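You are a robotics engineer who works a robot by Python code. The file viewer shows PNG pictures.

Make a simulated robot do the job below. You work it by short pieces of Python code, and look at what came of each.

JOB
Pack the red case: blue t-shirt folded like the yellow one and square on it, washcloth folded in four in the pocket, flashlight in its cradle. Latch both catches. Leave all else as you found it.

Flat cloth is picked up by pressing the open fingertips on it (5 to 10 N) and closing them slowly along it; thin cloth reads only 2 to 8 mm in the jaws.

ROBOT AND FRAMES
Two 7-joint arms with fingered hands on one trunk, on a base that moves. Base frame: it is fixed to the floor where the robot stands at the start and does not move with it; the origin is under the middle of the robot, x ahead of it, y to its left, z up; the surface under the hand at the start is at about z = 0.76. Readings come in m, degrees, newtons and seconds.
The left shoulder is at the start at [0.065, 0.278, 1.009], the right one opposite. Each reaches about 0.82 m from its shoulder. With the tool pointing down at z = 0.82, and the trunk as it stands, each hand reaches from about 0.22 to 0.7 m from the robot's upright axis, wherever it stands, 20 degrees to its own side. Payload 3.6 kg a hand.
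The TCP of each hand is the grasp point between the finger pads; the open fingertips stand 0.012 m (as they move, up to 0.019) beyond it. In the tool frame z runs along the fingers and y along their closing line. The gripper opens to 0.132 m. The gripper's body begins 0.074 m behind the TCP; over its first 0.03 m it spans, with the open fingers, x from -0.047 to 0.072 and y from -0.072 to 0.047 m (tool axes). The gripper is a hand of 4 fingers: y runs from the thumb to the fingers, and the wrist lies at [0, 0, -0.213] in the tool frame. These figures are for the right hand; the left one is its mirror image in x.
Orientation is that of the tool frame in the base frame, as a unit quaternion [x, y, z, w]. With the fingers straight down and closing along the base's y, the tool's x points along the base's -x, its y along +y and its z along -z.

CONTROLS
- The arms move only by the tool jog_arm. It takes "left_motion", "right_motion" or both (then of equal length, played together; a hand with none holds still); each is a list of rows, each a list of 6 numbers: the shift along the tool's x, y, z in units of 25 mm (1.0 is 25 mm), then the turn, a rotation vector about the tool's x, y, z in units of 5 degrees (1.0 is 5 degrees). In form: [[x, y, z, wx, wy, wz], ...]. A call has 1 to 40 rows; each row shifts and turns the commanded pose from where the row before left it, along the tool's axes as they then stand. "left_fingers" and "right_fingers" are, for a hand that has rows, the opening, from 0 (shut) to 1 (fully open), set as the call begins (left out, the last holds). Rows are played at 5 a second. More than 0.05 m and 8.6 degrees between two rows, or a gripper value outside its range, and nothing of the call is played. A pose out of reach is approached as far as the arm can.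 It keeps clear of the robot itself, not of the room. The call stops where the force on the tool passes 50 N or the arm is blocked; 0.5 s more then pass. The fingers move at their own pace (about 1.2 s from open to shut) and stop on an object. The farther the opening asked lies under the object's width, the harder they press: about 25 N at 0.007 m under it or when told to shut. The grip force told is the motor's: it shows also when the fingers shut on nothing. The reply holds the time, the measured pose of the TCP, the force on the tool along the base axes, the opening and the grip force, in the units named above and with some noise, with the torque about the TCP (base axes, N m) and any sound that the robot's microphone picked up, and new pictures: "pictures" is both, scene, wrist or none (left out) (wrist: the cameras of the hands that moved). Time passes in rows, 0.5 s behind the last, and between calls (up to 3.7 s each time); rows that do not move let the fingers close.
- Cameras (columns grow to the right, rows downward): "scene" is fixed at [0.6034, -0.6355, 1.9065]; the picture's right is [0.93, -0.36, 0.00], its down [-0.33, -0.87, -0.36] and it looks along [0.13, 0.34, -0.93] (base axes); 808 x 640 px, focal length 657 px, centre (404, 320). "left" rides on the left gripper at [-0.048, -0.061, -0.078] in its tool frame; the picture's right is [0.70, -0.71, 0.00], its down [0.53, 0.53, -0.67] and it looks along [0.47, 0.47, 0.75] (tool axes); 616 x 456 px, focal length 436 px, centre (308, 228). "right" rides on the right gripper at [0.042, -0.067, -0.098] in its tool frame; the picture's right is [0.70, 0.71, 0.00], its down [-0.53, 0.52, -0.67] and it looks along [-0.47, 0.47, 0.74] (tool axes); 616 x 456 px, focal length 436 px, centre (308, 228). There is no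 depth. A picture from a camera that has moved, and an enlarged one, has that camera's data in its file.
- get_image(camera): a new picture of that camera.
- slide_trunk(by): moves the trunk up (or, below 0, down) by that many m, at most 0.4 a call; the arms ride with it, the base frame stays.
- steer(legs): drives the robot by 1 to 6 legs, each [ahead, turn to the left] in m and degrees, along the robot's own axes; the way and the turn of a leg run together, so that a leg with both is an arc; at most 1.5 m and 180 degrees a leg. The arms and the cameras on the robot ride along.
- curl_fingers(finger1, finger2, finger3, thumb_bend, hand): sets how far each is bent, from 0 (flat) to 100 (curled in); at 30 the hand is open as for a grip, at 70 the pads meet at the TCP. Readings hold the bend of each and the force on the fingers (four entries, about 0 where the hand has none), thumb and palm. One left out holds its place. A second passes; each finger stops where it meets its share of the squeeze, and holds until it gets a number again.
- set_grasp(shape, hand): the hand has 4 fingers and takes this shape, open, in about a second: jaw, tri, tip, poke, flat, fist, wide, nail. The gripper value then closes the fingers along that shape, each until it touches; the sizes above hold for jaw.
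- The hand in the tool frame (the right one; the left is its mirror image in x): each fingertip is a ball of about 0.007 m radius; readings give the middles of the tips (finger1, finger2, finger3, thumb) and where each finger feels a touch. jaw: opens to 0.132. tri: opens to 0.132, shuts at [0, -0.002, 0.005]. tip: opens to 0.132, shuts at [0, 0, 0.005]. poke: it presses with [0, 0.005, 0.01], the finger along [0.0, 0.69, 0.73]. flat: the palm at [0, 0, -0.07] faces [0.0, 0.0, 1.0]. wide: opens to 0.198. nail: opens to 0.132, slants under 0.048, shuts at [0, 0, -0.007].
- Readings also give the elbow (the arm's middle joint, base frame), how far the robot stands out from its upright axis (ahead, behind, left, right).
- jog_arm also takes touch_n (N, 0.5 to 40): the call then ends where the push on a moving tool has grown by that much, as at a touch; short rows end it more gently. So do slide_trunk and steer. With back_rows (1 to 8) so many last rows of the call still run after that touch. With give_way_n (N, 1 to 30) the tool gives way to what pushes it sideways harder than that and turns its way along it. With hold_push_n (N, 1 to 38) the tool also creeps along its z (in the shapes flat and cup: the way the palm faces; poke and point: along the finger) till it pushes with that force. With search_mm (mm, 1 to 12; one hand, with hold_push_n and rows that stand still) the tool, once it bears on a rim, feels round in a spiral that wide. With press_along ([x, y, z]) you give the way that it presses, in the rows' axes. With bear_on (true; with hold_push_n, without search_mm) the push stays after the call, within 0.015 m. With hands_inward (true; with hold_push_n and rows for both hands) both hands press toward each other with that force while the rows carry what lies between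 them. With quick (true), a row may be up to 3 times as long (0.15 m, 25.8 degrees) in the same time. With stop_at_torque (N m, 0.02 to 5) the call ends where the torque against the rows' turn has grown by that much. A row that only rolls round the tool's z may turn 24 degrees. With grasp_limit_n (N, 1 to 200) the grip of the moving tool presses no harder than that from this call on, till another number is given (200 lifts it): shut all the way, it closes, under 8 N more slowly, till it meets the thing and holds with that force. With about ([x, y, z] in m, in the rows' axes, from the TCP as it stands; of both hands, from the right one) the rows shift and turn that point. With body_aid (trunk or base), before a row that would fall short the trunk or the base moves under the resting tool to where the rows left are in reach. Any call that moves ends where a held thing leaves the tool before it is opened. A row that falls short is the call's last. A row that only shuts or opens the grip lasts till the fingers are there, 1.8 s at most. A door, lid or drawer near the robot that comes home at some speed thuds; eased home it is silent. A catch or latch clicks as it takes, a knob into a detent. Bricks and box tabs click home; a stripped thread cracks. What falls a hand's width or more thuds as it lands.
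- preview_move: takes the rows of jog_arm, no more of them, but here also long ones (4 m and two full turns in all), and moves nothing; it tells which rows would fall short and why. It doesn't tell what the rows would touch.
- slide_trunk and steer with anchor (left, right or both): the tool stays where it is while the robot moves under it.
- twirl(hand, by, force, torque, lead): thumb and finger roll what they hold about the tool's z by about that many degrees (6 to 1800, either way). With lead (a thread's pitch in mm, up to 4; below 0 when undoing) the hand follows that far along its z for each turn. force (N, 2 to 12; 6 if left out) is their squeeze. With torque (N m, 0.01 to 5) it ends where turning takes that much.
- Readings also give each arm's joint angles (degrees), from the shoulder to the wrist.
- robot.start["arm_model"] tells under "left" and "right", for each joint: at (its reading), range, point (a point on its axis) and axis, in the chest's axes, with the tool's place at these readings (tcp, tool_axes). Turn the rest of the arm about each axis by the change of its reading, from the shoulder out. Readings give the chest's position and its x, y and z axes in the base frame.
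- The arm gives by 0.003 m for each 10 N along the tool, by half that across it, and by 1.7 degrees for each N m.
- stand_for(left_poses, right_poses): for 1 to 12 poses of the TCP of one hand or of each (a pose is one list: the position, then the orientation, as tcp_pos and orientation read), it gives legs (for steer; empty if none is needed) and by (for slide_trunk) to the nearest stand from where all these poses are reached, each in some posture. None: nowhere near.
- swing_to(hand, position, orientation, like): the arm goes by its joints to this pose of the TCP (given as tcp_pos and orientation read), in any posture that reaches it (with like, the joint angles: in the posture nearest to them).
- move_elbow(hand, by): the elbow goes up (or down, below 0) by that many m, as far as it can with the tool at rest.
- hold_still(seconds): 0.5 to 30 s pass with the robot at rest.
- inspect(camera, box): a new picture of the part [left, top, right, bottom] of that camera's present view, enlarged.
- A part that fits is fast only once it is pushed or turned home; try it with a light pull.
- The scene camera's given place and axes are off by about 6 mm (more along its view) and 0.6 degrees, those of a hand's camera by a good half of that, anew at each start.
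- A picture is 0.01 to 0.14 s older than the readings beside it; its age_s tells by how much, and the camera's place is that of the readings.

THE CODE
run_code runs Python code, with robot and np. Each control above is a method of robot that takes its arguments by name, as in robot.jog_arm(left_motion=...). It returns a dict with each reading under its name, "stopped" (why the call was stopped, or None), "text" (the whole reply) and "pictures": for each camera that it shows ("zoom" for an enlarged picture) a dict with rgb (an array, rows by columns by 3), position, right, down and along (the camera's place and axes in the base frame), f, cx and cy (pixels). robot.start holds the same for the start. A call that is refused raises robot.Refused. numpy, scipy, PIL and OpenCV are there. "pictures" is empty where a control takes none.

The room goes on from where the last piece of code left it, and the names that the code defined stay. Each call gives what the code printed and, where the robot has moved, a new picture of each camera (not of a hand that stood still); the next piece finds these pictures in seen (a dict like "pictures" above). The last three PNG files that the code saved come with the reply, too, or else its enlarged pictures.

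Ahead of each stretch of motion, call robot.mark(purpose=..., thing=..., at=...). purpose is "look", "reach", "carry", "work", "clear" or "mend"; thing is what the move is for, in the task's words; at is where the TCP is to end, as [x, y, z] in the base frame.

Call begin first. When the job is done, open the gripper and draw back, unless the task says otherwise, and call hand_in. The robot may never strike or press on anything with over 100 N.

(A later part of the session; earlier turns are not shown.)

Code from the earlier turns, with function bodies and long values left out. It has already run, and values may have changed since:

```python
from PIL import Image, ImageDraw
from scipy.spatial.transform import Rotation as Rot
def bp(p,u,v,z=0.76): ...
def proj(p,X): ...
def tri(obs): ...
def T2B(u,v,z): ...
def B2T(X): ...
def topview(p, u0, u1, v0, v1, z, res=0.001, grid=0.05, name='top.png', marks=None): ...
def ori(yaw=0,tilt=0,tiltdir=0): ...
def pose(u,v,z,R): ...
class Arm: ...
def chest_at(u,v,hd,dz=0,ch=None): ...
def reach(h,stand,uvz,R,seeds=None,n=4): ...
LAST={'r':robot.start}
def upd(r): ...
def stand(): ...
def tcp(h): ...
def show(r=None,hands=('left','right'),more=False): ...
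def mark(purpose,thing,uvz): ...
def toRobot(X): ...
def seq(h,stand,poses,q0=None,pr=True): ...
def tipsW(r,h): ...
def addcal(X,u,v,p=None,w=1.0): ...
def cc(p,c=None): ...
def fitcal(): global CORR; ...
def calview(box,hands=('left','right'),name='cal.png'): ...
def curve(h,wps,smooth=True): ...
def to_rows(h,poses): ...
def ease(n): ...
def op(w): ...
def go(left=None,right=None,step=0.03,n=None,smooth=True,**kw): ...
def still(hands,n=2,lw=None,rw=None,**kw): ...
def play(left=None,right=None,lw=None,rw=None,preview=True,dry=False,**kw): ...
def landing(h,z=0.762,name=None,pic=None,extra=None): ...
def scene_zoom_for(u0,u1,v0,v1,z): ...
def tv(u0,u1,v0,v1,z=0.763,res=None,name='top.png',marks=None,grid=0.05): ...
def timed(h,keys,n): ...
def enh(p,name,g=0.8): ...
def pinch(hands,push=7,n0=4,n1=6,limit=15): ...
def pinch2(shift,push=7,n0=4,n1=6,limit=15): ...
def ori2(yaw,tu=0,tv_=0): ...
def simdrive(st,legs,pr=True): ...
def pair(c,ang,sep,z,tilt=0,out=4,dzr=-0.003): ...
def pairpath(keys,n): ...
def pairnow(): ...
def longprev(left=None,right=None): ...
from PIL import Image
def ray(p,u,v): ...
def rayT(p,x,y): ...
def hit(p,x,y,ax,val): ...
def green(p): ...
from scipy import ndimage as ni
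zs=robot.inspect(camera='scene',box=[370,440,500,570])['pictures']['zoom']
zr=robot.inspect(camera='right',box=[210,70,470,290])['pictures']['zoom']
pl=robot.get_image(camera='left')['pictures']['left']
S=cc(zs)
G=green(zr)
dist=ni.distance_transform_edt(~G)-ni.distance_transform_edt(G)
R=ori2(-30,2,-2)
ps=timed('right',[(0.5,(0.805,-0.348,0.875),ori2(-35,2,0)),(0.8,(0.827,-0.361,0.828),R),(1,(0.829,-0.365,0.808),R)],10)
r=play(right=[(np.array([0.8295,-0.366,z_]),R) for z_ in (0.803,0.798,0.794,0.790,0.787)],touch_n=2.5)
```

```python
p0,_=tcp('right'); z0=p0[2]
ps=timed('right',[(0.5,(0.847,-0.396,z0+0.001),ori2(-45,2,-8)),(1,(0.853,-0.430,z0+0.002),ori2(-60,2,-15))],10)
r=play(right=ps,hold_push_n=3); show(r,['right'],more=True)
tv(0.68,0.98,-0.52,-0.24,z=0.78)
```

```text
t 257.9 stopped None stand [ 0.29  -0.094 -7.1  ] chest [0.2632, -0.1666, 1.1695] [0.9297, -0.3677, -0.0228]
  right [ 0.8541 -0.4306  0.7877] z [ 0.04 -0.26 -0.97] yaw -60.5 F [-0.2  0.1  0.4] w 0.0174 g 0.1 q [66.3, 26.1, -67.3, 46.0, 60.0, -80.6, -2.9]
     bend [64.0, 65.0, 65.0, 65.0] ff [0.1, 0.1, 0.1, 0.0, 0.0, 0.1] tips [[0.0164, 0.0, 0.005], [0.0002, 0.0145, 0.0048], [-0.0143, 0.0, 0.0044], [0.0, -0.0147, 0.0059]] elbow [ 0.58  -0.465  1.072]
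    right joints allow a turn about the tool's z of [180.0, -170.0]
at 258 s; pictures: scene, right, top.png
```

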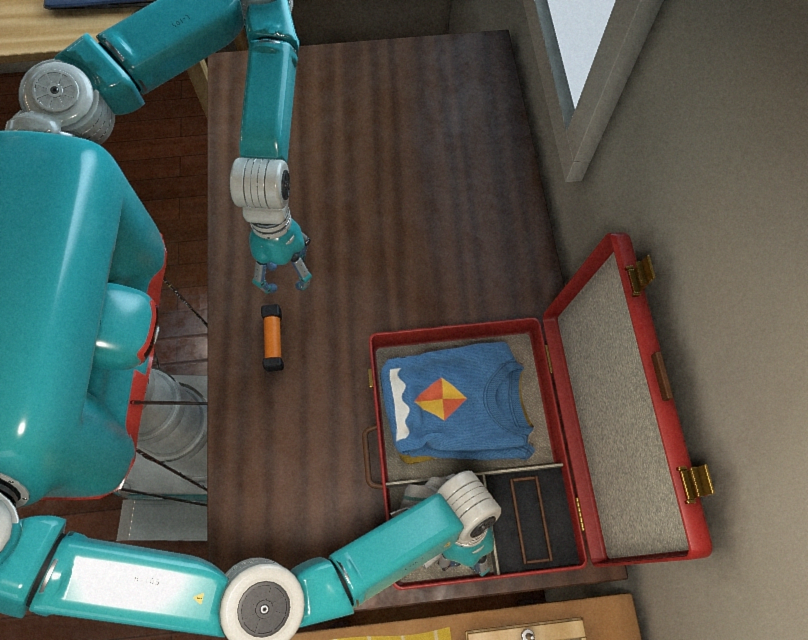

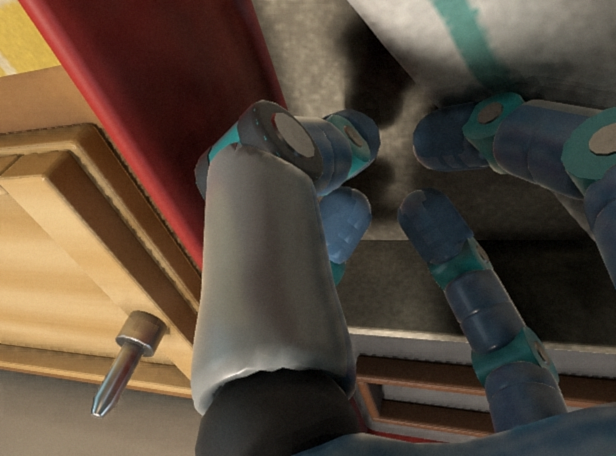

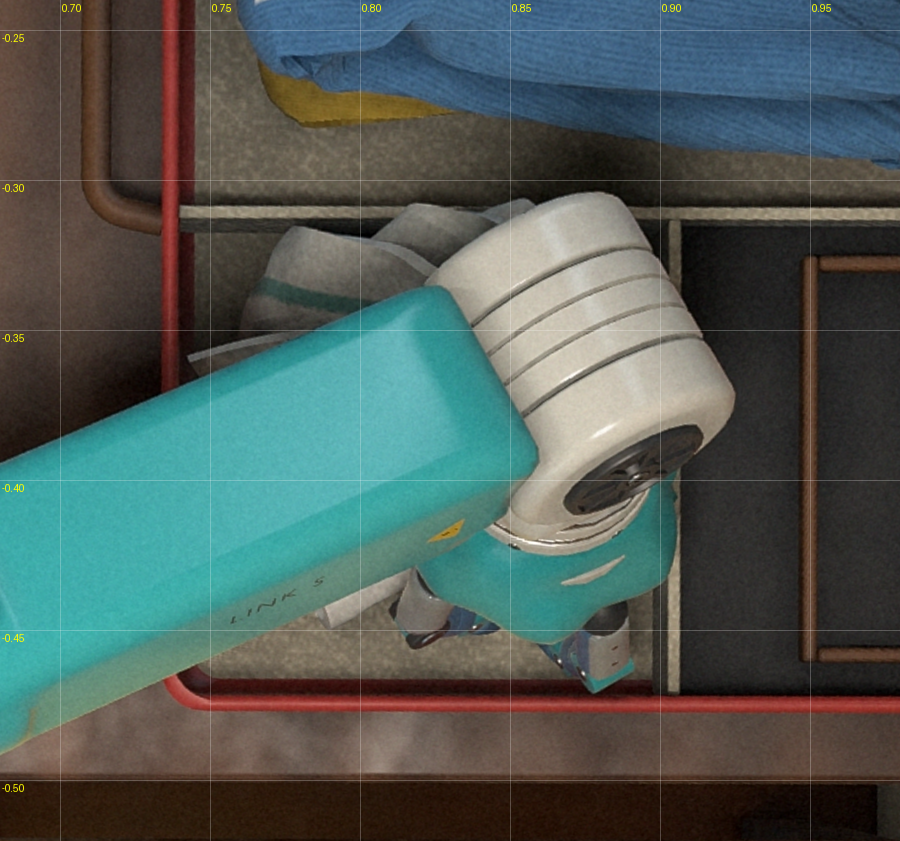

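```python
mark('mend','washcloth',(0.725,-0.315,0.905))
ps=timed('right',[(0.2,(0.853,-0.429,0.81),ori2(-58,2,-13)),(0.5,(0.835,-0.41,0.87),ori2(-52,2,-5)),(1,(0.722,-0.315,0.905),ori2(-45,2,0))],12)
r=play(right=ps); show(r,['right'])
zs=robot.inspect(camera='scene',box=[375,455,505,585])['pictures']['zoom']; Image.fromarray(zs['rgb']).save('a.png')
zr=robot.get_image(camera='right')['pictures']['right']
tv(0.68,0.98,-0.52,-0.24,z=0.785)
```

```text
t 260.7 stopped None stand [ 0.29  -0.094 -7.1  ] chest [0.263, -0.1665, 1.1694] [0.9297, -0.3677, -0.0227]
  right [ 0.7214 -0.3149  0.906 ] z [ 0.03 -0.   -1.  ] yaw -45.0 F [-0.2 -0.1 -0.1] w 0.0174 g 0.0 q [62.9, 42.7, -57.6, 102.3, 72.9, -95.9, 15.2]
    right joints allow a turn about the tool's z of [160.0, -190.0]
at 261 s; pictures: scene, right, a.png, top.png
```

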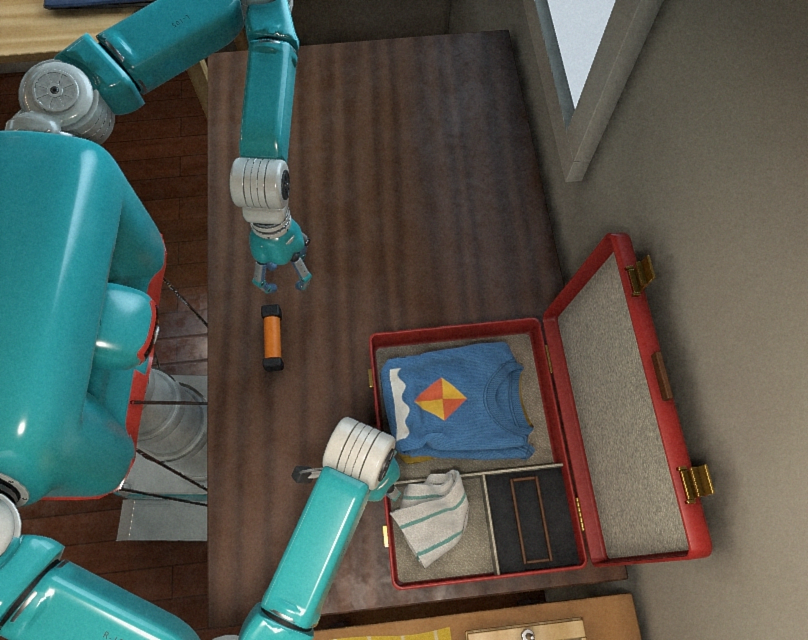

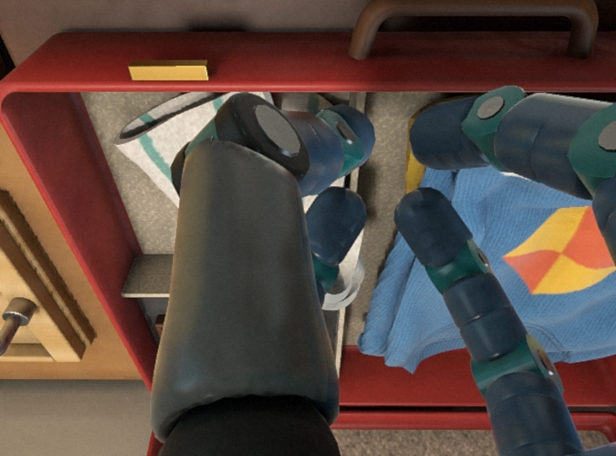

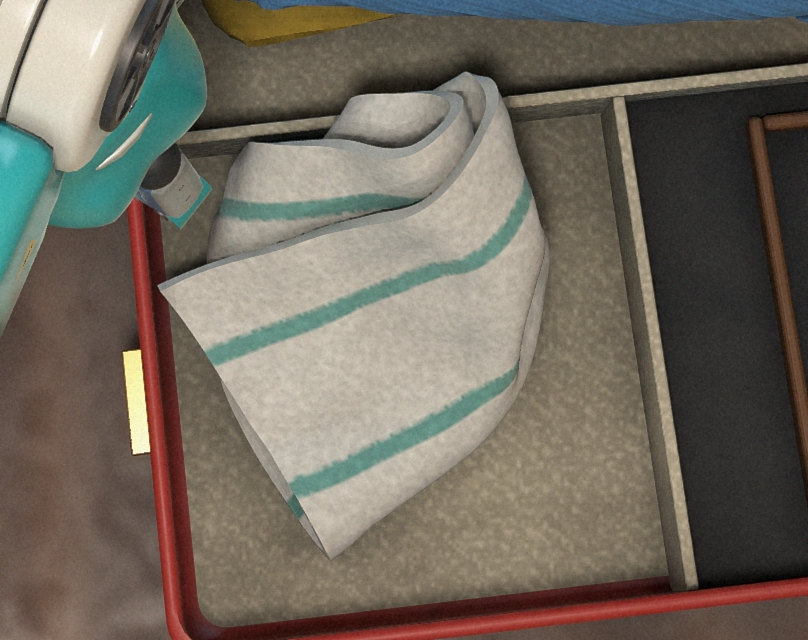

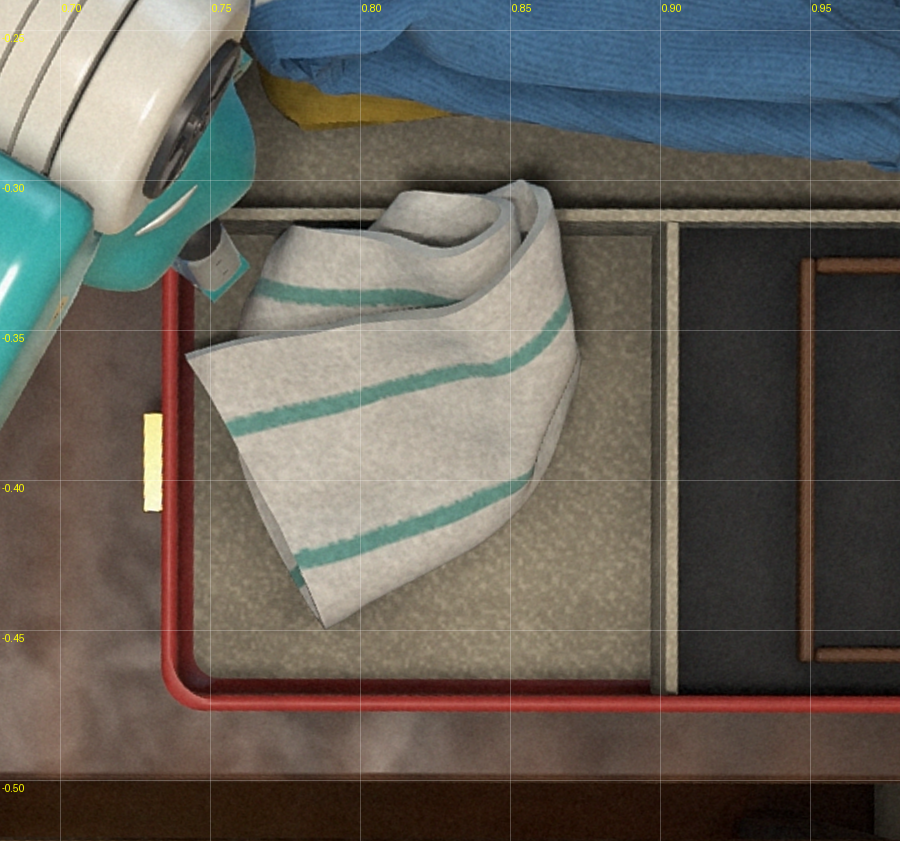

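```python
mark('mend','washcloth',(0.85,-0.375,0.79))
ps=timed('right',[(1,(0.785,-0.372,0.875),ori2(-45,2,0))],5)
r=play(right=ps,rw=0.085); show(r,['right'])
zr=robot.get_image(camera='right')['pictures']['right']
zr2=robot.inspect(camera='right',box=[200,60,560,330])['pictures']['zoom']; Image.fromarray(zr2['rgb']).save('b.png')
```

```text
t 262.0 stopped None stand [ 0.29  -0.094 -7.1  ] chest [0.2632, -0.1666, 1.1694] [0.9297, -0.3677, -0.0228]
  right [ 0.7854 -0.3719  0.8741] z [ 0.03 -0.   -1.  ] yaw -45.0 F [-0.5  0.4  0.1] w 0.0854 g 0.1 q [62.7, 42.1, -58.1, 83.6, 71.7, -89.8, -2.2]
    right joints allow a turn about the tool's z of [190.0, -170.0]
at 262 s; pictures: scene, right, b.png
```

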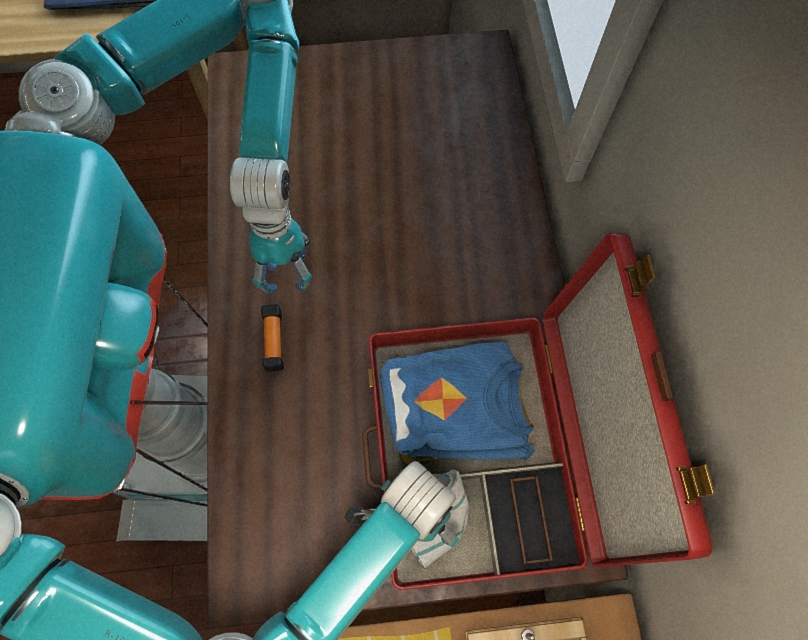

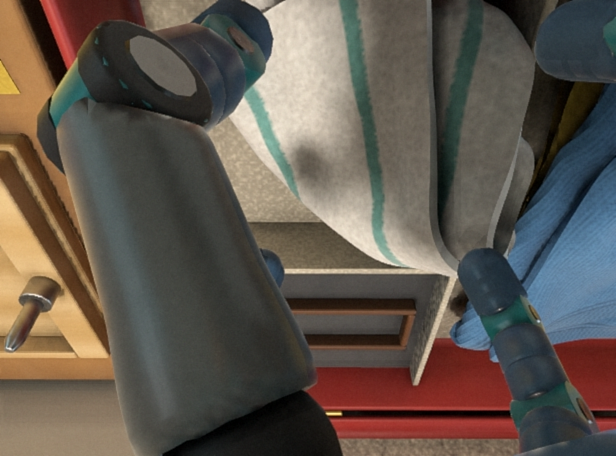

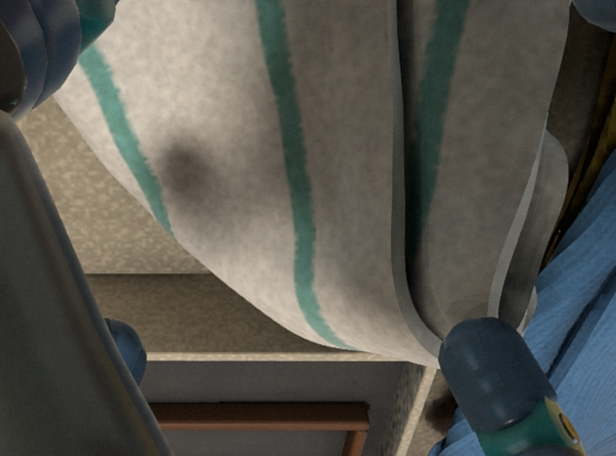

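```python
S=cc(zs)
G=green(zr2); dist=ni.distance_transform_edt(~G)-ni.distance_transform_edt(G)
for nm,pts in [('s1',[(300,322),(350,302),(400,283),(440,270),(470,262),(495,245),(512,220),(522,200)]),('s2',[(380,452),(420,432),(460,410),(490,390),(512,376)]),('L3',[(250,211),(300,211),(350,206),(390,202)])]:
    for x,y in pts:
        best=[]
        for zz in np.arange(0.765,0.84,0.001):
            X=hit(S,x,y,2,zz); q=proj(zr2,T2B(*X)); 
            if 0<=q[0]<616 and 0<=q[1]<456: best.append((dist[int(q[1]),int(q[0])],zz,X))
        if best:
            b=min(best,key=lambda t:t[0]); print(nm,x,y,round(b[0],1),b[2].round(3))
for nm,a,b in [('s2 end',(516,374),(168,234)),('s1 end',(527,188),(352,349))]:
    X,e=tri([(S,*a),(zr2,*b)]); print(nm,B2T(X).round(4),np.round(e,4))
```

```text
s1 300 322 -5.8 [ 0.787 -0.375  0.79 ]
s1 350 302 -1.0 [ 0.806 -0.369  0.766]
s1 400 283 2.0 [ 0.819 -0.37   0.826]
s1 440 270 -5.0 [ 0.832 -0.368  0.833]
s1 470 262 -5.0 [ 0.843 -0.365  0.821]
s1 495 245 -5.7 [ 0.851 -0.362  0.83 ]
s1 512 220 6.0 [ 0.858 -0.354  0.829]
s1 522 200 25.0 [ 0.863 -0.348  0.822]
s2 380 452 -9.5 [ 0.809 -0.418  0.777]
s2 420 432 -9.2 [ 0.823 -0.413  0.779]
s2 460 410 -8.5 [ 0.837 -0.408  0.781]
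s2 490 390 -6.0 [ 0.847 -0.403  0.784]
s2 512 376 -2.0 [ 0.855 -0.4    0.787]
L3 250 211 181.7 [ 0.774 -0.341  0.819]
L3 300 211 129.2 [ 0.792 -0.338  0.776]
L3 350 206 109.1 [ 0.81  -0.337  0.765]
L3 390 202 95.6 [ 0.82  -0.343  0.816]
s2 end [ 0.856  -0.3994  0.7899] [0. 0.]
s1 end [ 0.8647 -0.3473  0.8274] [0.0024 0.0024]
at 262 s; pictures: none, as the robot has not moved
```

```python
def dirB(d): return T2B(*d)-T2B(0,0,0)
def oriZ(h,zd,cd):
    z_=dirB(zd); z_/=np.linalg.norm(z_); c=dirB(cd); c=c-z_*(c@z_); c/=np.linalg.norm(c); n=np.cross(z_,c)
    x,y=((-c+n),(-c-n)) if h=='left' else ((c+n),(n-c))
    return Rot.from_matrix(np.stack([x/2**.5,y/2**.5,z_],1))
def zdir(t,a): t,a=np.radians([t,a]); return np.array([np.sin(t)*np.cos(a),np.sin(t)*np.sin(a),-np.cos(t)])
print((oriZ('left',(0,0,-1),(0,1,0))*ori(135).inv()).magnitude(),(oriZ('right',(0,0,-1),(-1,0,0))*ori(-45).inv()).magnitude())
RL=oriZ('left',zdir(48,-75),(1,0.27,0))
pl_=timed('left',[(0.5,(0.72,-0.09,0.935),oriZ('left',zdir(28,-80),(0.6,0.8,0))),(1,(0.828,-0.245,0.888),RL)],18)
pr_=timed('right',[(0.35,(0.72,-0.378,0.925),ori2(-45,0,8)),(0.8,(0.63,-0.38,0.965),ori2(-45,0,30)),(1,(0.625,-0.38,0.968),ori2(-45,0,35))],18)
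play(pl_,pr_,dry=True)
```

```text
1.1102230246251565e-16 2.220446049250313e-16
18 rows: every row is in reach
at 262 s; pictures: scene
```

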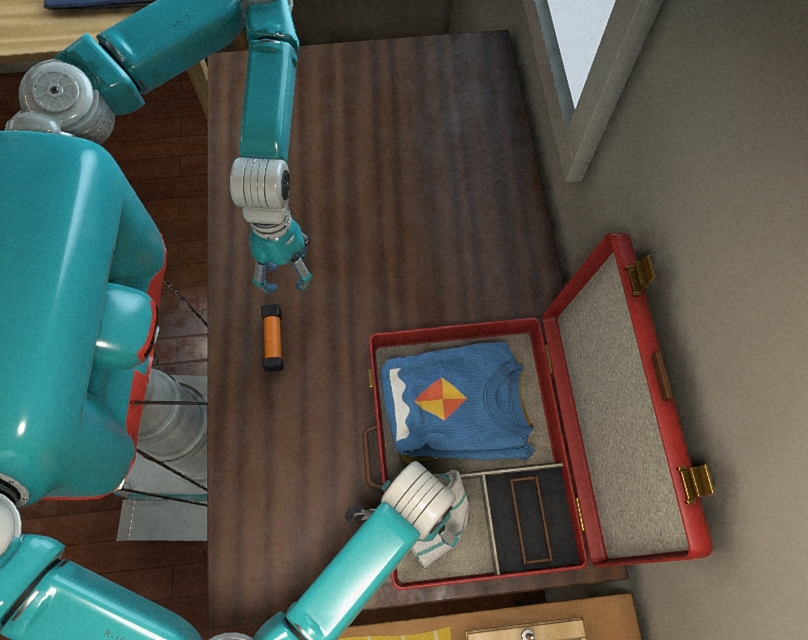

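```python
mark('mend','washcloth',(0.845,-0.315,0.828))
r=play(pl_,pr_,lw=0.07,rw=0.07); show(r,['left','right'])
zl=robot.inspect(camera='left',box=[150,90,470,330])['pictures']['zoom']; Image.fromarray(zl['rgb']).save('b.png')
pl=robot.get_image(camera='left')['pictures']['left']
```

```text
t 266.1 stopped None stand [ 0.29  -0.094 -7.1  ] chest [0.2631, -0.1666, 1.1703] [0.9297, -0.3677, -0.0225]
  left [ 0.8288 -0.2443  0.8873] z [ 0.19 -0.72 -0.67] yaw 71.0 F [1.8 0.7 0.8] w 0.0696 g 0.1 q [75.8, 22.6, -82.3, 71.9, -94.2, 27.6, 38.2]
  right [ 0.6252 -0.3801  0.9684] z [ 0.01  0.58 -0.82] yaw -50.8 F [-0.3 -0.3  0. ] w 0.07 g 0.1 q [34.9, 71.7, -30.3, 119.4, 106.4, -75.0, -5.5]
    left joints allow a turn about the tool's z of [210.0, -160.0]
    right joints allow a turn about the tool's z of [180.0, -170.0]
at 266 s; pictures: scene, right, left, b.png
```

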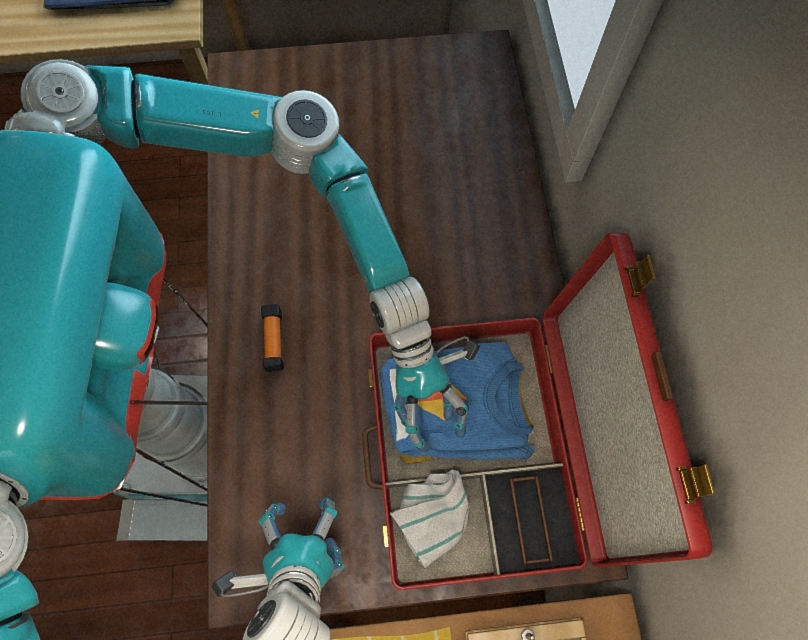

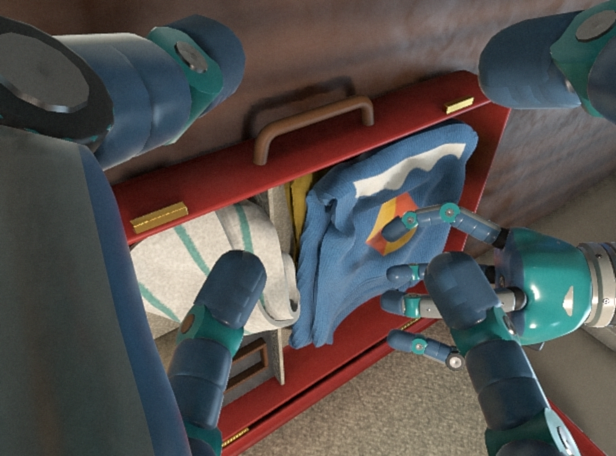

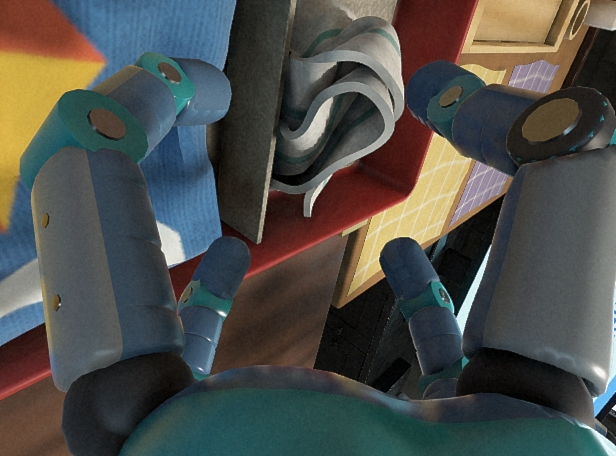

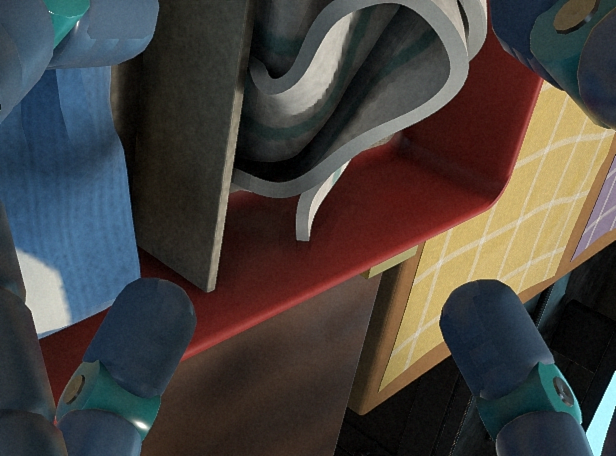

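```python
zl=robot.inspect(camera='left',box=[200,0,480,230])['pictures']['zoom']; Image.fromarray(zl['rgb']).save('b.png')
zs=robot.inspect(camera='scene',box=[395,455,485,527])['pictures']['zoom']; Image.fromarray(zs['rgb']).save('a.png')
zr=robot.inspect(camera='right',box=[190,190,370,350])['pictures']['zoom']; Image.fromarray(zr['rgb']).save('c.png')
```

```text
at 266 s; pictures: b.png, a.png, c.png
```

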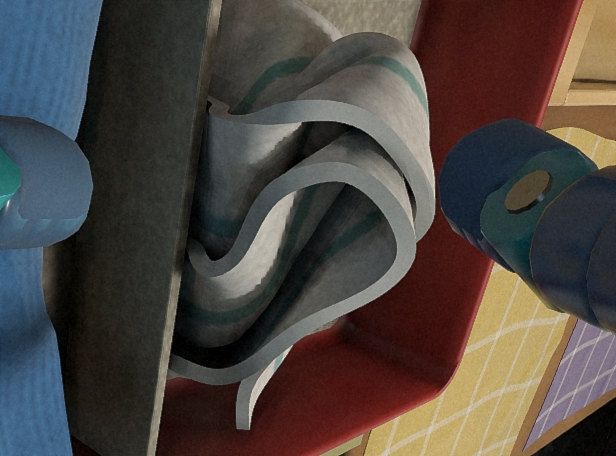

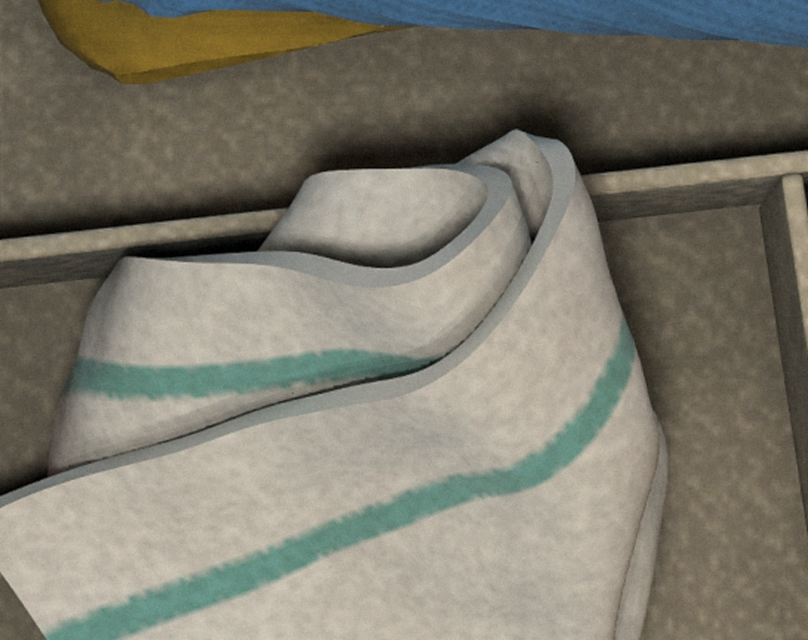

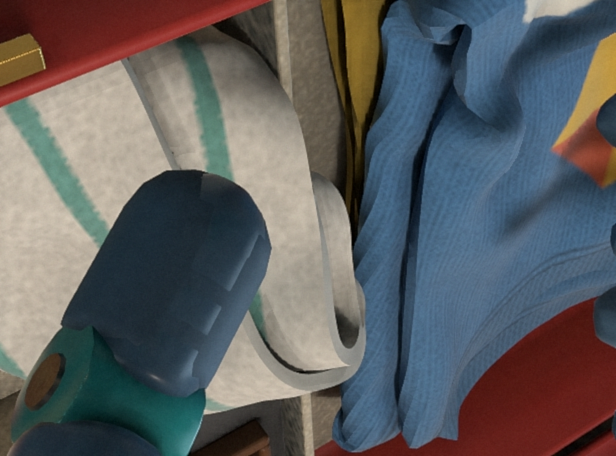

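```python
S=cc(zs)
def dens(c,n=300):
    c=np.array(c,float); s=np.r_[0,np.cumsum(np.linalg.norm(np.diff(c,axis=0),axis=1))]; t=np.linspace(0,s[-1],n)
    return np.stack([np.interp(t,s,c[:,0]),np.interp(t,s,c[:,1])],1)
def match(pA,pts,pB,curve):
    C=dens(curve)
    for a in pts:
        res=[]
        for b in C:
            X,e=tri([(pA,*a),(pB,*b)]); res.append((e[0],B2T(X)))
        e=np.array([r_[0] for r_ in res]); idx=[i for i in range(len(e)) if (i==0 or e[i]<=e[i-1]) and (i==len(e)-1 or e[i]<=e[i+1]) and e[i]<0.003]
        print(a,[(res[i][1].round(3).tolist(),round(e[i],4)) for i in idx])
inner_s=[(128,258),(280,258),(340,272),(390,278),(440,262),(480,225),(500,190),(490,170),(450,167),(380,169),(315,175)]
outer_s=[(0,500),(150,452),(300,405),(420,378),(480,330),(540,250),(563,185),(560,148),(520,131),(490,147),(462,162)]
print('inner'); match(zl,[(230,376),(300,330),(370,293),(402,260),(402,220),(375,185),(330,172),(280,188),(245,230),(215,268)],S,inner_s)
print('outer'); match(zl,[(425,220),(420,185),(385,135),(330,110),(280,114),(228,120)],S,outer_s)
```

```text
inner
(230, 376) [([0.784, -0.321, 0.823], np.float64(0.0001))]
(300, 330) [([0.804, -0.325, 0.84], np.float64(0.0)), ([0.81, -0.312, 0.848], np.float64(0.0007))]
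(370, 293) [([0.818, -0.332, 0.853], np.float64(0.0)), ([0.824, -0.315, 0.862], np.float64(0.0))]
(402, 260) [([0.828, -0.332, 0.859], np.float64(0.0)), ([0.833, -0.317, 0.867], np.float64(0.0001))]
(402, 220) [([0.838, -0.326, 0.859], np.float64(0.0)), ([0.841, -0.317, 0.864], np.float64(0.0))]
(375, 185) [([0.844, -0.32, 0.854], np.float64(0.001))]
(330, 172) [([0.844, -0.318, 0.843], np.float64(0.0004))]
(280, 188) [([0.835, -0.326, 0.825], np.float64(0.0)), ([0.839, -0.313, 0.834], np.float64(0.0))]
(245, 230) [([0.821, -0.327, 0.815], np.float64(0.0)), ([0.827, -0.31, 0.828], np.float64(0.0001))]
(215, 268) [([0.81, -0.323, 0.81], np.float64(0.0)), ([0.816, -0.309, 0.822], np.float64(0.0))]
outer
(425, 220) [([0.835, -0.344, 0.856], np.float64(0.0)), ([0.843, -0.314, 0.871], np.float64(0.0))]
(420, 185) [([0.845, -0.335, 0.857], np.float64(0.0001)), ([0.85, -0.314, 0.868], np.float64(0.0001))]
(385, 135) [([0.855, -0.32, 0.853], np.float64(0.0006))]
(330, 110) [([0.856, -0.318, 0.839], np.float64(0.0008))]
(280, 114) [([0.851, -0.327, 0.819], np.float64(0.0001)), ([0.855, -0.31, 0.833], np.float64(0.0))]
(228, 120) [([0.845, -0.333, 0.799], np.float64(0.0)), ([0.851, -0.305, 0.822], np.float64(0.0))]
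at 266 s; pictures: none, as the robot has not moved
```

```python
s1_s=[(50,636),(200,578),(350,522),(450,490),(520,476),(570,440),(605,390),(628,340)]
print('s1 over ridge'); match(zl,[(424,102),(412,78),(390,64),(365,60)],S,s1_s)
# silhouette of the ridge in the scene view against the silhouette in the earlier right view
zs2=robot.inspect(camera='scene',box=[375,455,505,585])['pictures']['zoom']; S2=cc(zs2)
sil_s=[(497,90),(510,135),(527,185),(542,238),(535,290),(522,350),(512,395),(480,445),(420,490)]
print('ridge'); match(zr2,[(400,357),(352,350),(310,338),(270,310),(230,283),(195,258),(168,234),(140,200)],S2,sil_s)
for x,y in [(290,68),(262,82),(245,100)]:
    print('s1 on the underside',[hit(zl,x,y,0,u_).round(3).tolist() for u_ in (0.862,0.87)])
for x,y in [(335,42),(300,15),(375,33)]:
    print('outline',[hit(zl,x,y,0,u_).round(3).tolist() for u_ in (0.868,0.873)])
```

```text
s1 over ridge
(424, 102) [([0.86, -0.352, 0.843], np.float64(0.0))]
(412, 78) [([0.864, -0.347, 0.841], np.float64(0.0007))]
(390, 64) [([0.865, -0.346, 0.834], np.float64(0.0012))]
(365, 60) [([0.865, -0.345, 0.828], np.float64(0.0006))]
ridge
(400, 357) [([0.863, -0.338, 0.832], np.float64(0.0))]
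(352, 350) [([0.865, -0.35, 0.828], np.float64(0.0001))]
(310, 338) [([0.867, -0.36, 0.821], np.float64(0.0))]
(270, 310) [([0.865, -0.37, 0.813], np.float64(0.0001))]
(230, 283) [([0.862, -0.382, 0.805], np.float64(0.0001))]
(195, 258) [([0.859, -0.391, 0.798], np.float64(0.0))]
(168, 234) [([0.856, -0.399, 0.79], np.float64(0.0))]
(140, 200) [([0.852, -0.408, 0.778], np.float64(0.0001))]
s1 on the underside [[0.862, -0.325, 0.821], [0.87, -0.266, 0.866]]
s1 on the underside [[0.862, -0.296, 0.837], [0.87, -0.246, 0.877]]
s1 on the underside [[0.862, -0.274, 0.852], [0.87, -0.232, 0.886]]
outline [[0.868, -0.344, 0.819], [0.873, -0.288, 0.858]]
outline [[0.868, -0.399, 0.766], [0.873, -0.327, 0.82]]
outline [[0.868, -0.402, 0.793], [0.873, -0.329, 0.839]]
at 266 s; pictures: 522_zoom.png
```

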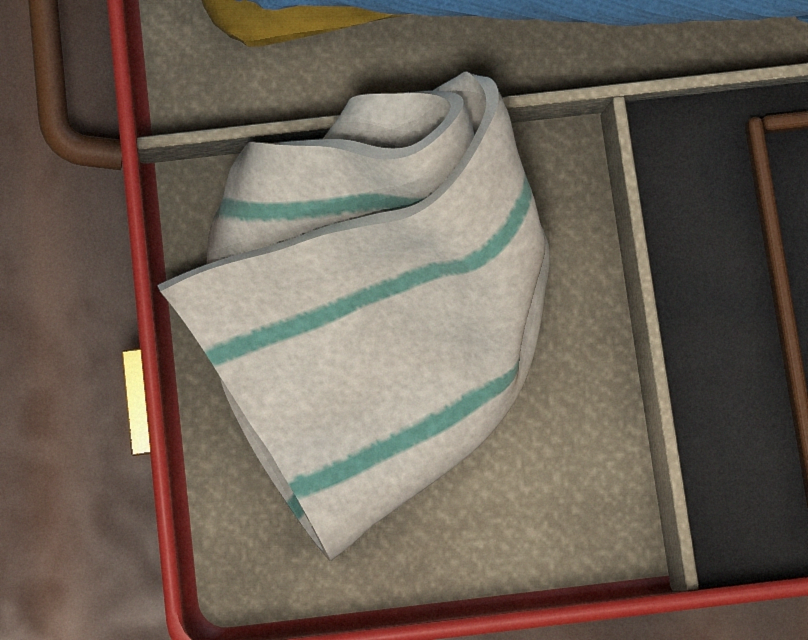

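```python
RG=ori2(-45,4,32); zg=B2T(RG.apply([0,0,1]))-B2T(np.zeros(3)); print(zg)
CG=np.array([0.847,-0.364,0.801]); PG=CG-0.005*zg
mark('mend','washcloth',PG)
longprev(None,[(PG-0.06*zg,RG),(PG,RG)])
ps=timed('right',[(0.6,(0.79,-0.395,0.905),ori2(-45,3,33)),(1,PG-0.055*zg,RG)],10)
r=play(right=ps,rw=0.076); show(r,['right'],more=True)
r=upd(robot.curl_fingers(finger1=63,thumb_bend=63,hand='right')); show(r,['right'],more=True)
print([B2T(x).round(4) for x in tipsW(LAST['r'],'right')])
p=robot.get_image(camera='right')['pictures']['right']
I=Image.fromarray(p['rgb']); D=ImageDraw.Draw(I)
for X in tipsW(LAST['r'],'right'):
    for s_,c_ in ((0,'yellow'),(0.03,'orange'),(0.055,'red')):
        a=proj(p,X+dirB(zg)*s_); D.ellipse([a[0]-4,a[1]-4,a[0]+4,a[1]+4],fill=c_)
I.save('r0.png')
zl=robot.inspect(camera='left',box=[200,0,480,230])['pictures']['zoom']; Image.fromarray(zl['rgb']).save('b.png')
```

```text
[ 0.0662  0.5295 -0.8457]
every row is in reach

t 268.5 stopped None stand [ 0.29  -0.094 -7.1  ] chest [0.2633, -0.1667, 1.1703] [0.9297, -0.3676, -0.0227]
  right [ 0.8426 -0.3955  0.851 ] z [ 0.06  0.53 -0.85] yaw -49.4 F [0.1 0.1 0. ] w 0.076 g 0.1 q [57.1, 37.4, -43.6, 51.9, 92.9, -78.7, -38.6]
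     bend [47.0, 47.0, 47.0, 47.0] ff [0.0, 0.1, 0.0, 0.1, 0.0, 0.0] tips [[0.0442, 0.0006, 0.0053], [0.0, 0.044, 0.0045], [-0.0452, 0.0006, 0.0061], [-0.0003, -0.0452, 0.0053]] elbow [ 0.542 -0.535  1.062]
    right joints allow a turn about the tool's z of [210.0, -130.0]
t 269.8 stopped None stand [ 0.29  -0.094 -7.1  ] chest [0.2633, -0.1667, 1.1703] [0.9297, -0.3677, -0.0227]
  right [ 0.8423 -0.3956  0.8511] z [ 0.06  0.53 -0.85] yaw -49.6 F [-0.2 -0.1  0. ] w 0.0172 g 0.0 q [57.0, 37.5, -43.6, 52.0, 92.8, -78.6, -38.4]
     bend [58.0, 47.0, 47.0, 63.0] ff [0.0, 0.0, 0.0, 0.1, 0.1, 0.0] tips [[0.0259, -0.0007, 0.006], [0.0, 0.044, 0.0045], [-0.0452, 0.0006, 0.0061], [-0.0003, -0.0189, 0.0046]] elbow [ 0.541 -0.535  1.062]
    left_mean force [1.78, 0.19, 0.67]
    right_mean force [-0.15, -0.11, 0.01]
[array([ 0.8235, -0.377 ,  0.8542]), array([ 0.873 , -0.3673,  0.8655]), array([ 0.8755, -0.4198,  0.8313]), array([ 0.8297, -0.4045,  0.8393])]
at 270 s; pictures: scene, right, r0.png, b.png
```

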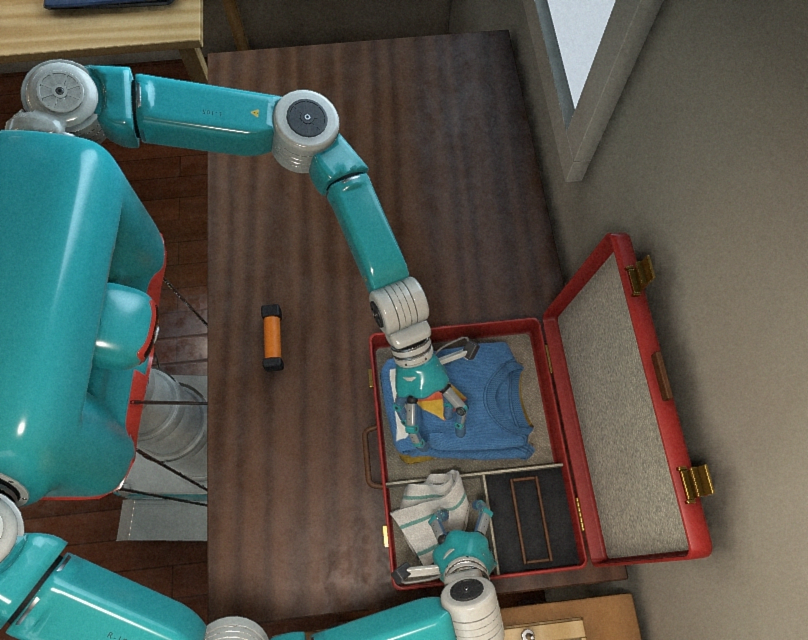

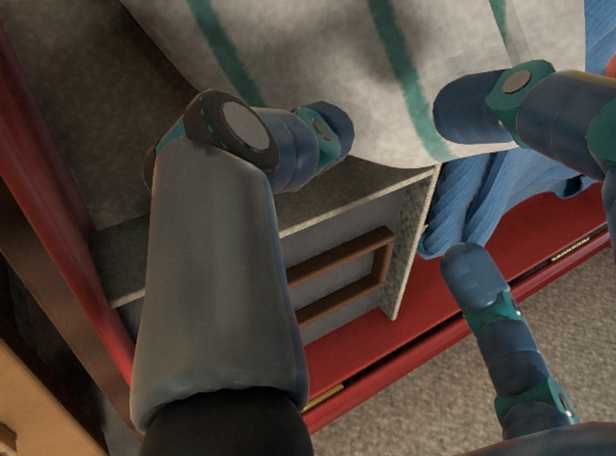

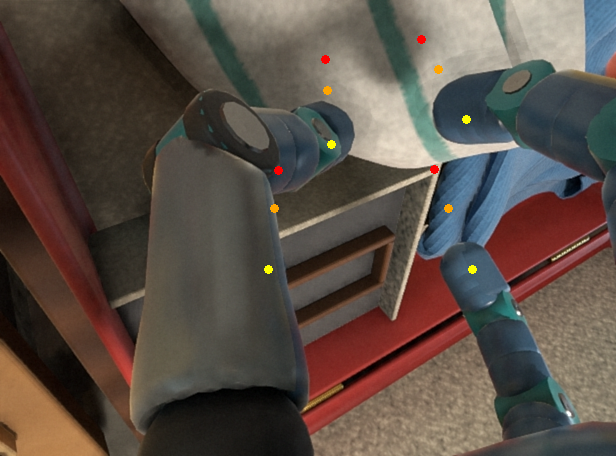

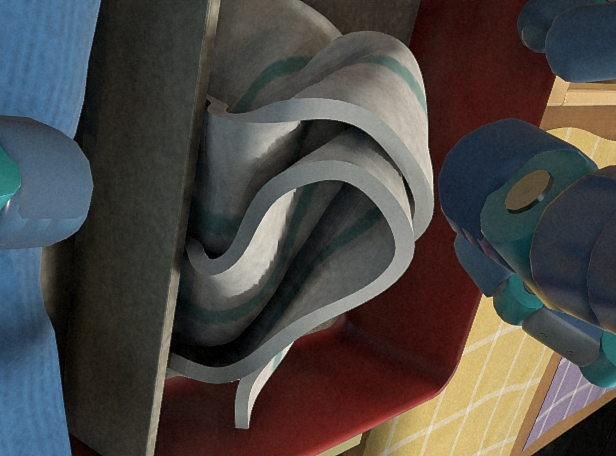

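```python
ps=[(PG-s_*zg,RG) for s_ in (0.043,0.031,0.02,0.01,0.003,0.0)]
r=play(right=ps,touch_n=4); show(r,['right'],more=True)
print([B2T(x).round(4) for x in tipsW(LAST['r'],'right')])
zl=robot.inspect(camera='left',box=[200,0,480,230])['pictures']['zoom']; Image.fromarray(zl['rgb']).save('b.png')
zs=robot.inspect(camera='scene',box=[375,455,505,585])['pictures']['zoom']; Image.fromarray(zs['rgb']).save('a.png')
```

```text
t 272.4 stopped None stand [ 0.29  -0.094 -7.1  ] chest [0.2633, -0.1667, 1.1703] [0.9297, -0.3677, -0.0227]
  right [ 0.8464 -0.3657  0.8052] z [ 0.06  0.53 -0.84] yaw -49.5 F [-0.3 -0.1  0.8] w 0.011 g 0.0 q [55.9, 31.2, -44.5, 45.8, 90.7, -73.9, -41.6]
     bend [63.0, 47.0, 47.0, 62.0] ff [0.0, 0.0, 0.0, 0.0, 0.1, 0.0] tips [[0.017, 0.0, 0.0052], [0.0, 0.044, 0.0045], [-0.0452, 0.0006, 0.0061], [-0.0003, -0.0189, 0.0046]] elbow [ 0.548 -0.506  1.042]
    right joints allow a turn about the tool's z of [210.0, -130.0]
[array([ 0.8345, -0.3526,  0.8064]), array([ 0.877 , -0.3374,  0.82  ]), array([ 0.8798, -0.3896,  0.7855]), array([ 0.8339, -0.3745,  0.7932])]
at 272 s; pictures: scene, right, b.png, a.png
```

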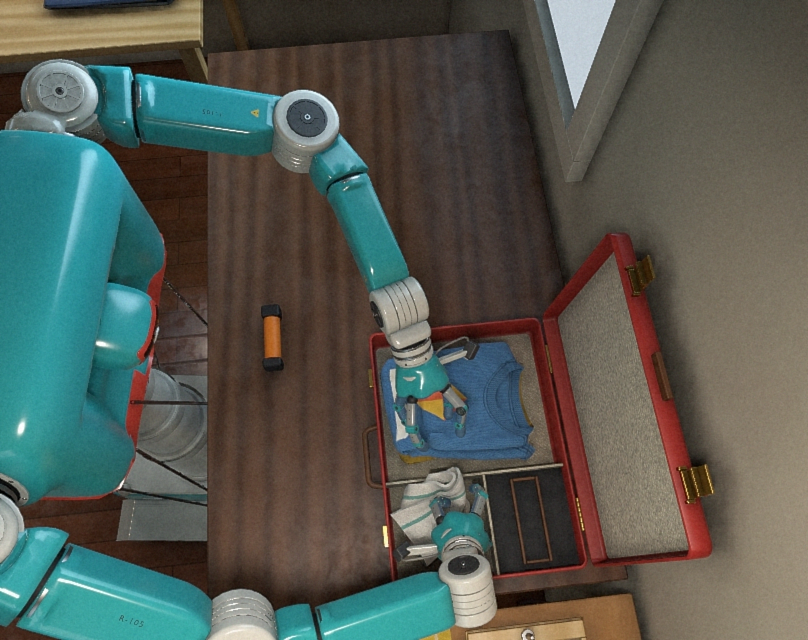

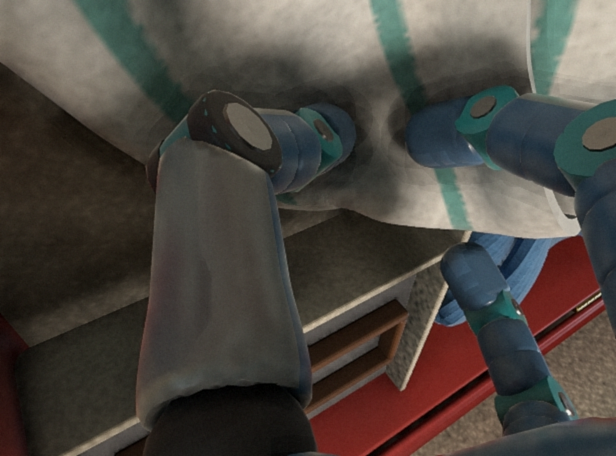

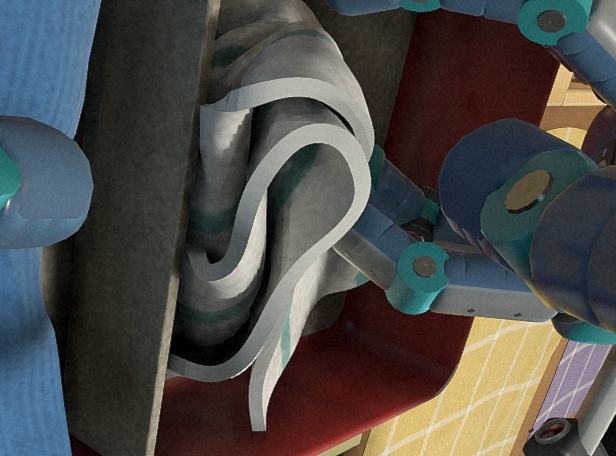

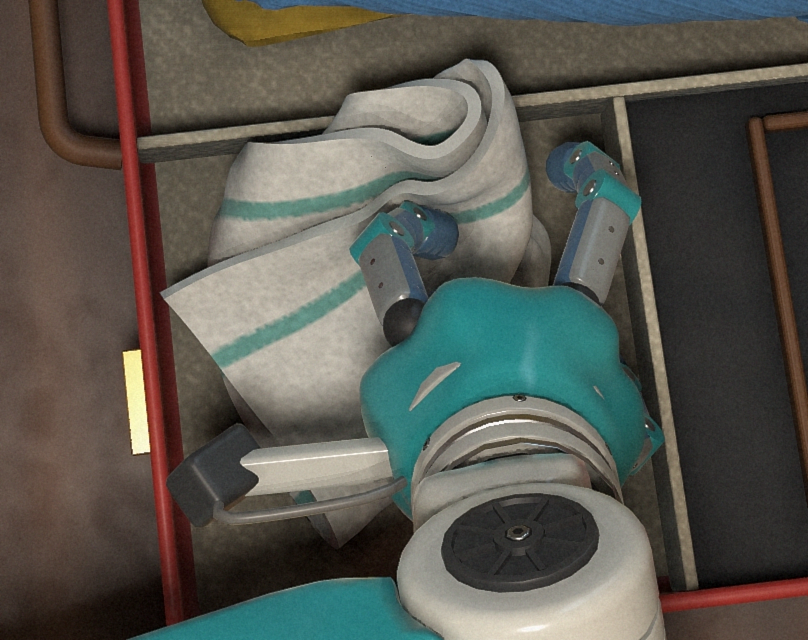

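```python
ps=[(PG+s_*zg,RG) for s_ in (0.003,0.006)]
r=play(right=ps,touch_n=2); show(r,['right'])
r=upd(robot.curl_fingers(finger2=66,finger3=66,hand='right')); show(r,['right'],more=True)
r=upd(robot.curl_fingers(finger1=74,finger2=74,finger3=74,thumb_bend=74,hand='right')); show(r,['right'],more=True)
zl=robot.inspect(camera='left',box=[200,0,480,230])['pictures']['zoom']; Image.fromarray(zl['rgb']).save('b.png')
zs=robot.inspect(camera='scene',box=[375,455,505,585])['pictures']['zoom']; Image.fromarray(zs['rgb']).save('a.png')
```

```text
t 273.3 stopped None stand [ 0.29  -0.094 -7.1  ] chest [0.2632, -0.1667, 1.1703] [0.9297, -0.3677, -0.0226]
  right [ 0.8477 -0.3642  0.8004] z [ 0.07  0.53 -0.84] yaw -50.0 F [-0.6 -0.7  1. ] w 0.011 g 0.0 q [55.9, 30.5, -44.5, 44.7, 90.5, -73.3, -41.7]
    right joints allow a turn about the tool's z of [210.0, -130.0]
t 274.5 stopped None stand [ 0.29  -0.094 -7.1  ] chest [0.2632, -0.1667, 1.1703] [0.9297, -0.3677, -0.0226]
  right [ 0.8476 -0.3641  0.8006] z [ 0.07  0.53 -0.84] yaw -50.0 F [-0.2 -0.6  0.9] w 0.011 g 0.1 q [55.9, 30.5, -44.5, 44.7, 90.5, -73.3, -41.7]
     bend [63.0, 54.0, 54.0, 62.0] ff [0.1, 0.0, 0.0, 0.0, 0.1, 0.0] tips [[0.017, 0.0, 0.0052], [0.0003, 0.0307, 0.0075], [-0.0309, -0.0001, 0.0076], [-0.0004, -0.0185, 0.0048]] elbow [ 0.55  -0.503  1.04 ]
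    left_mean force [1.82, 0.24, 0.68]
    right_mean force [-0.24, -0.31, 0.8]
t 275.8 stopped None stand [ 0.29  -0.094 -7.1  ] chest [0.2632, -0.1667, 1.1703] [0.9297, -0.3677, -0.0226]
  right [ 0.8476 -0.3641  0.8005] z [ 0.07  0.53 -0.84] yaw -50.0 F [-0.2 -0.4  0.5] w 0.0 g 0.1 q [55.9, 30.5, -44.5, 44.7, 90.5, -73.3, -41.7]
     bend [67.0, 63.0, 62.0, 72.0] ff [0.0, 0.0, 0.1, 0.1, 0.1, 0.0] tips [[0.0114, -0.0003, 0.0067], [-0.0001, 0.0163, 0.0076], [-0.0194, 0.0005, 0.0071], [-0.0003, -0.0049, 0.0037]] elbow [ 0.55  -0.503  1.04 ]
    left_mean force [1.8, 0.25, 0.66]
    right_mean force [-0.29, -0.28, 0.71]
at 276 s; pictures: scene, right, b.png, a.png
```

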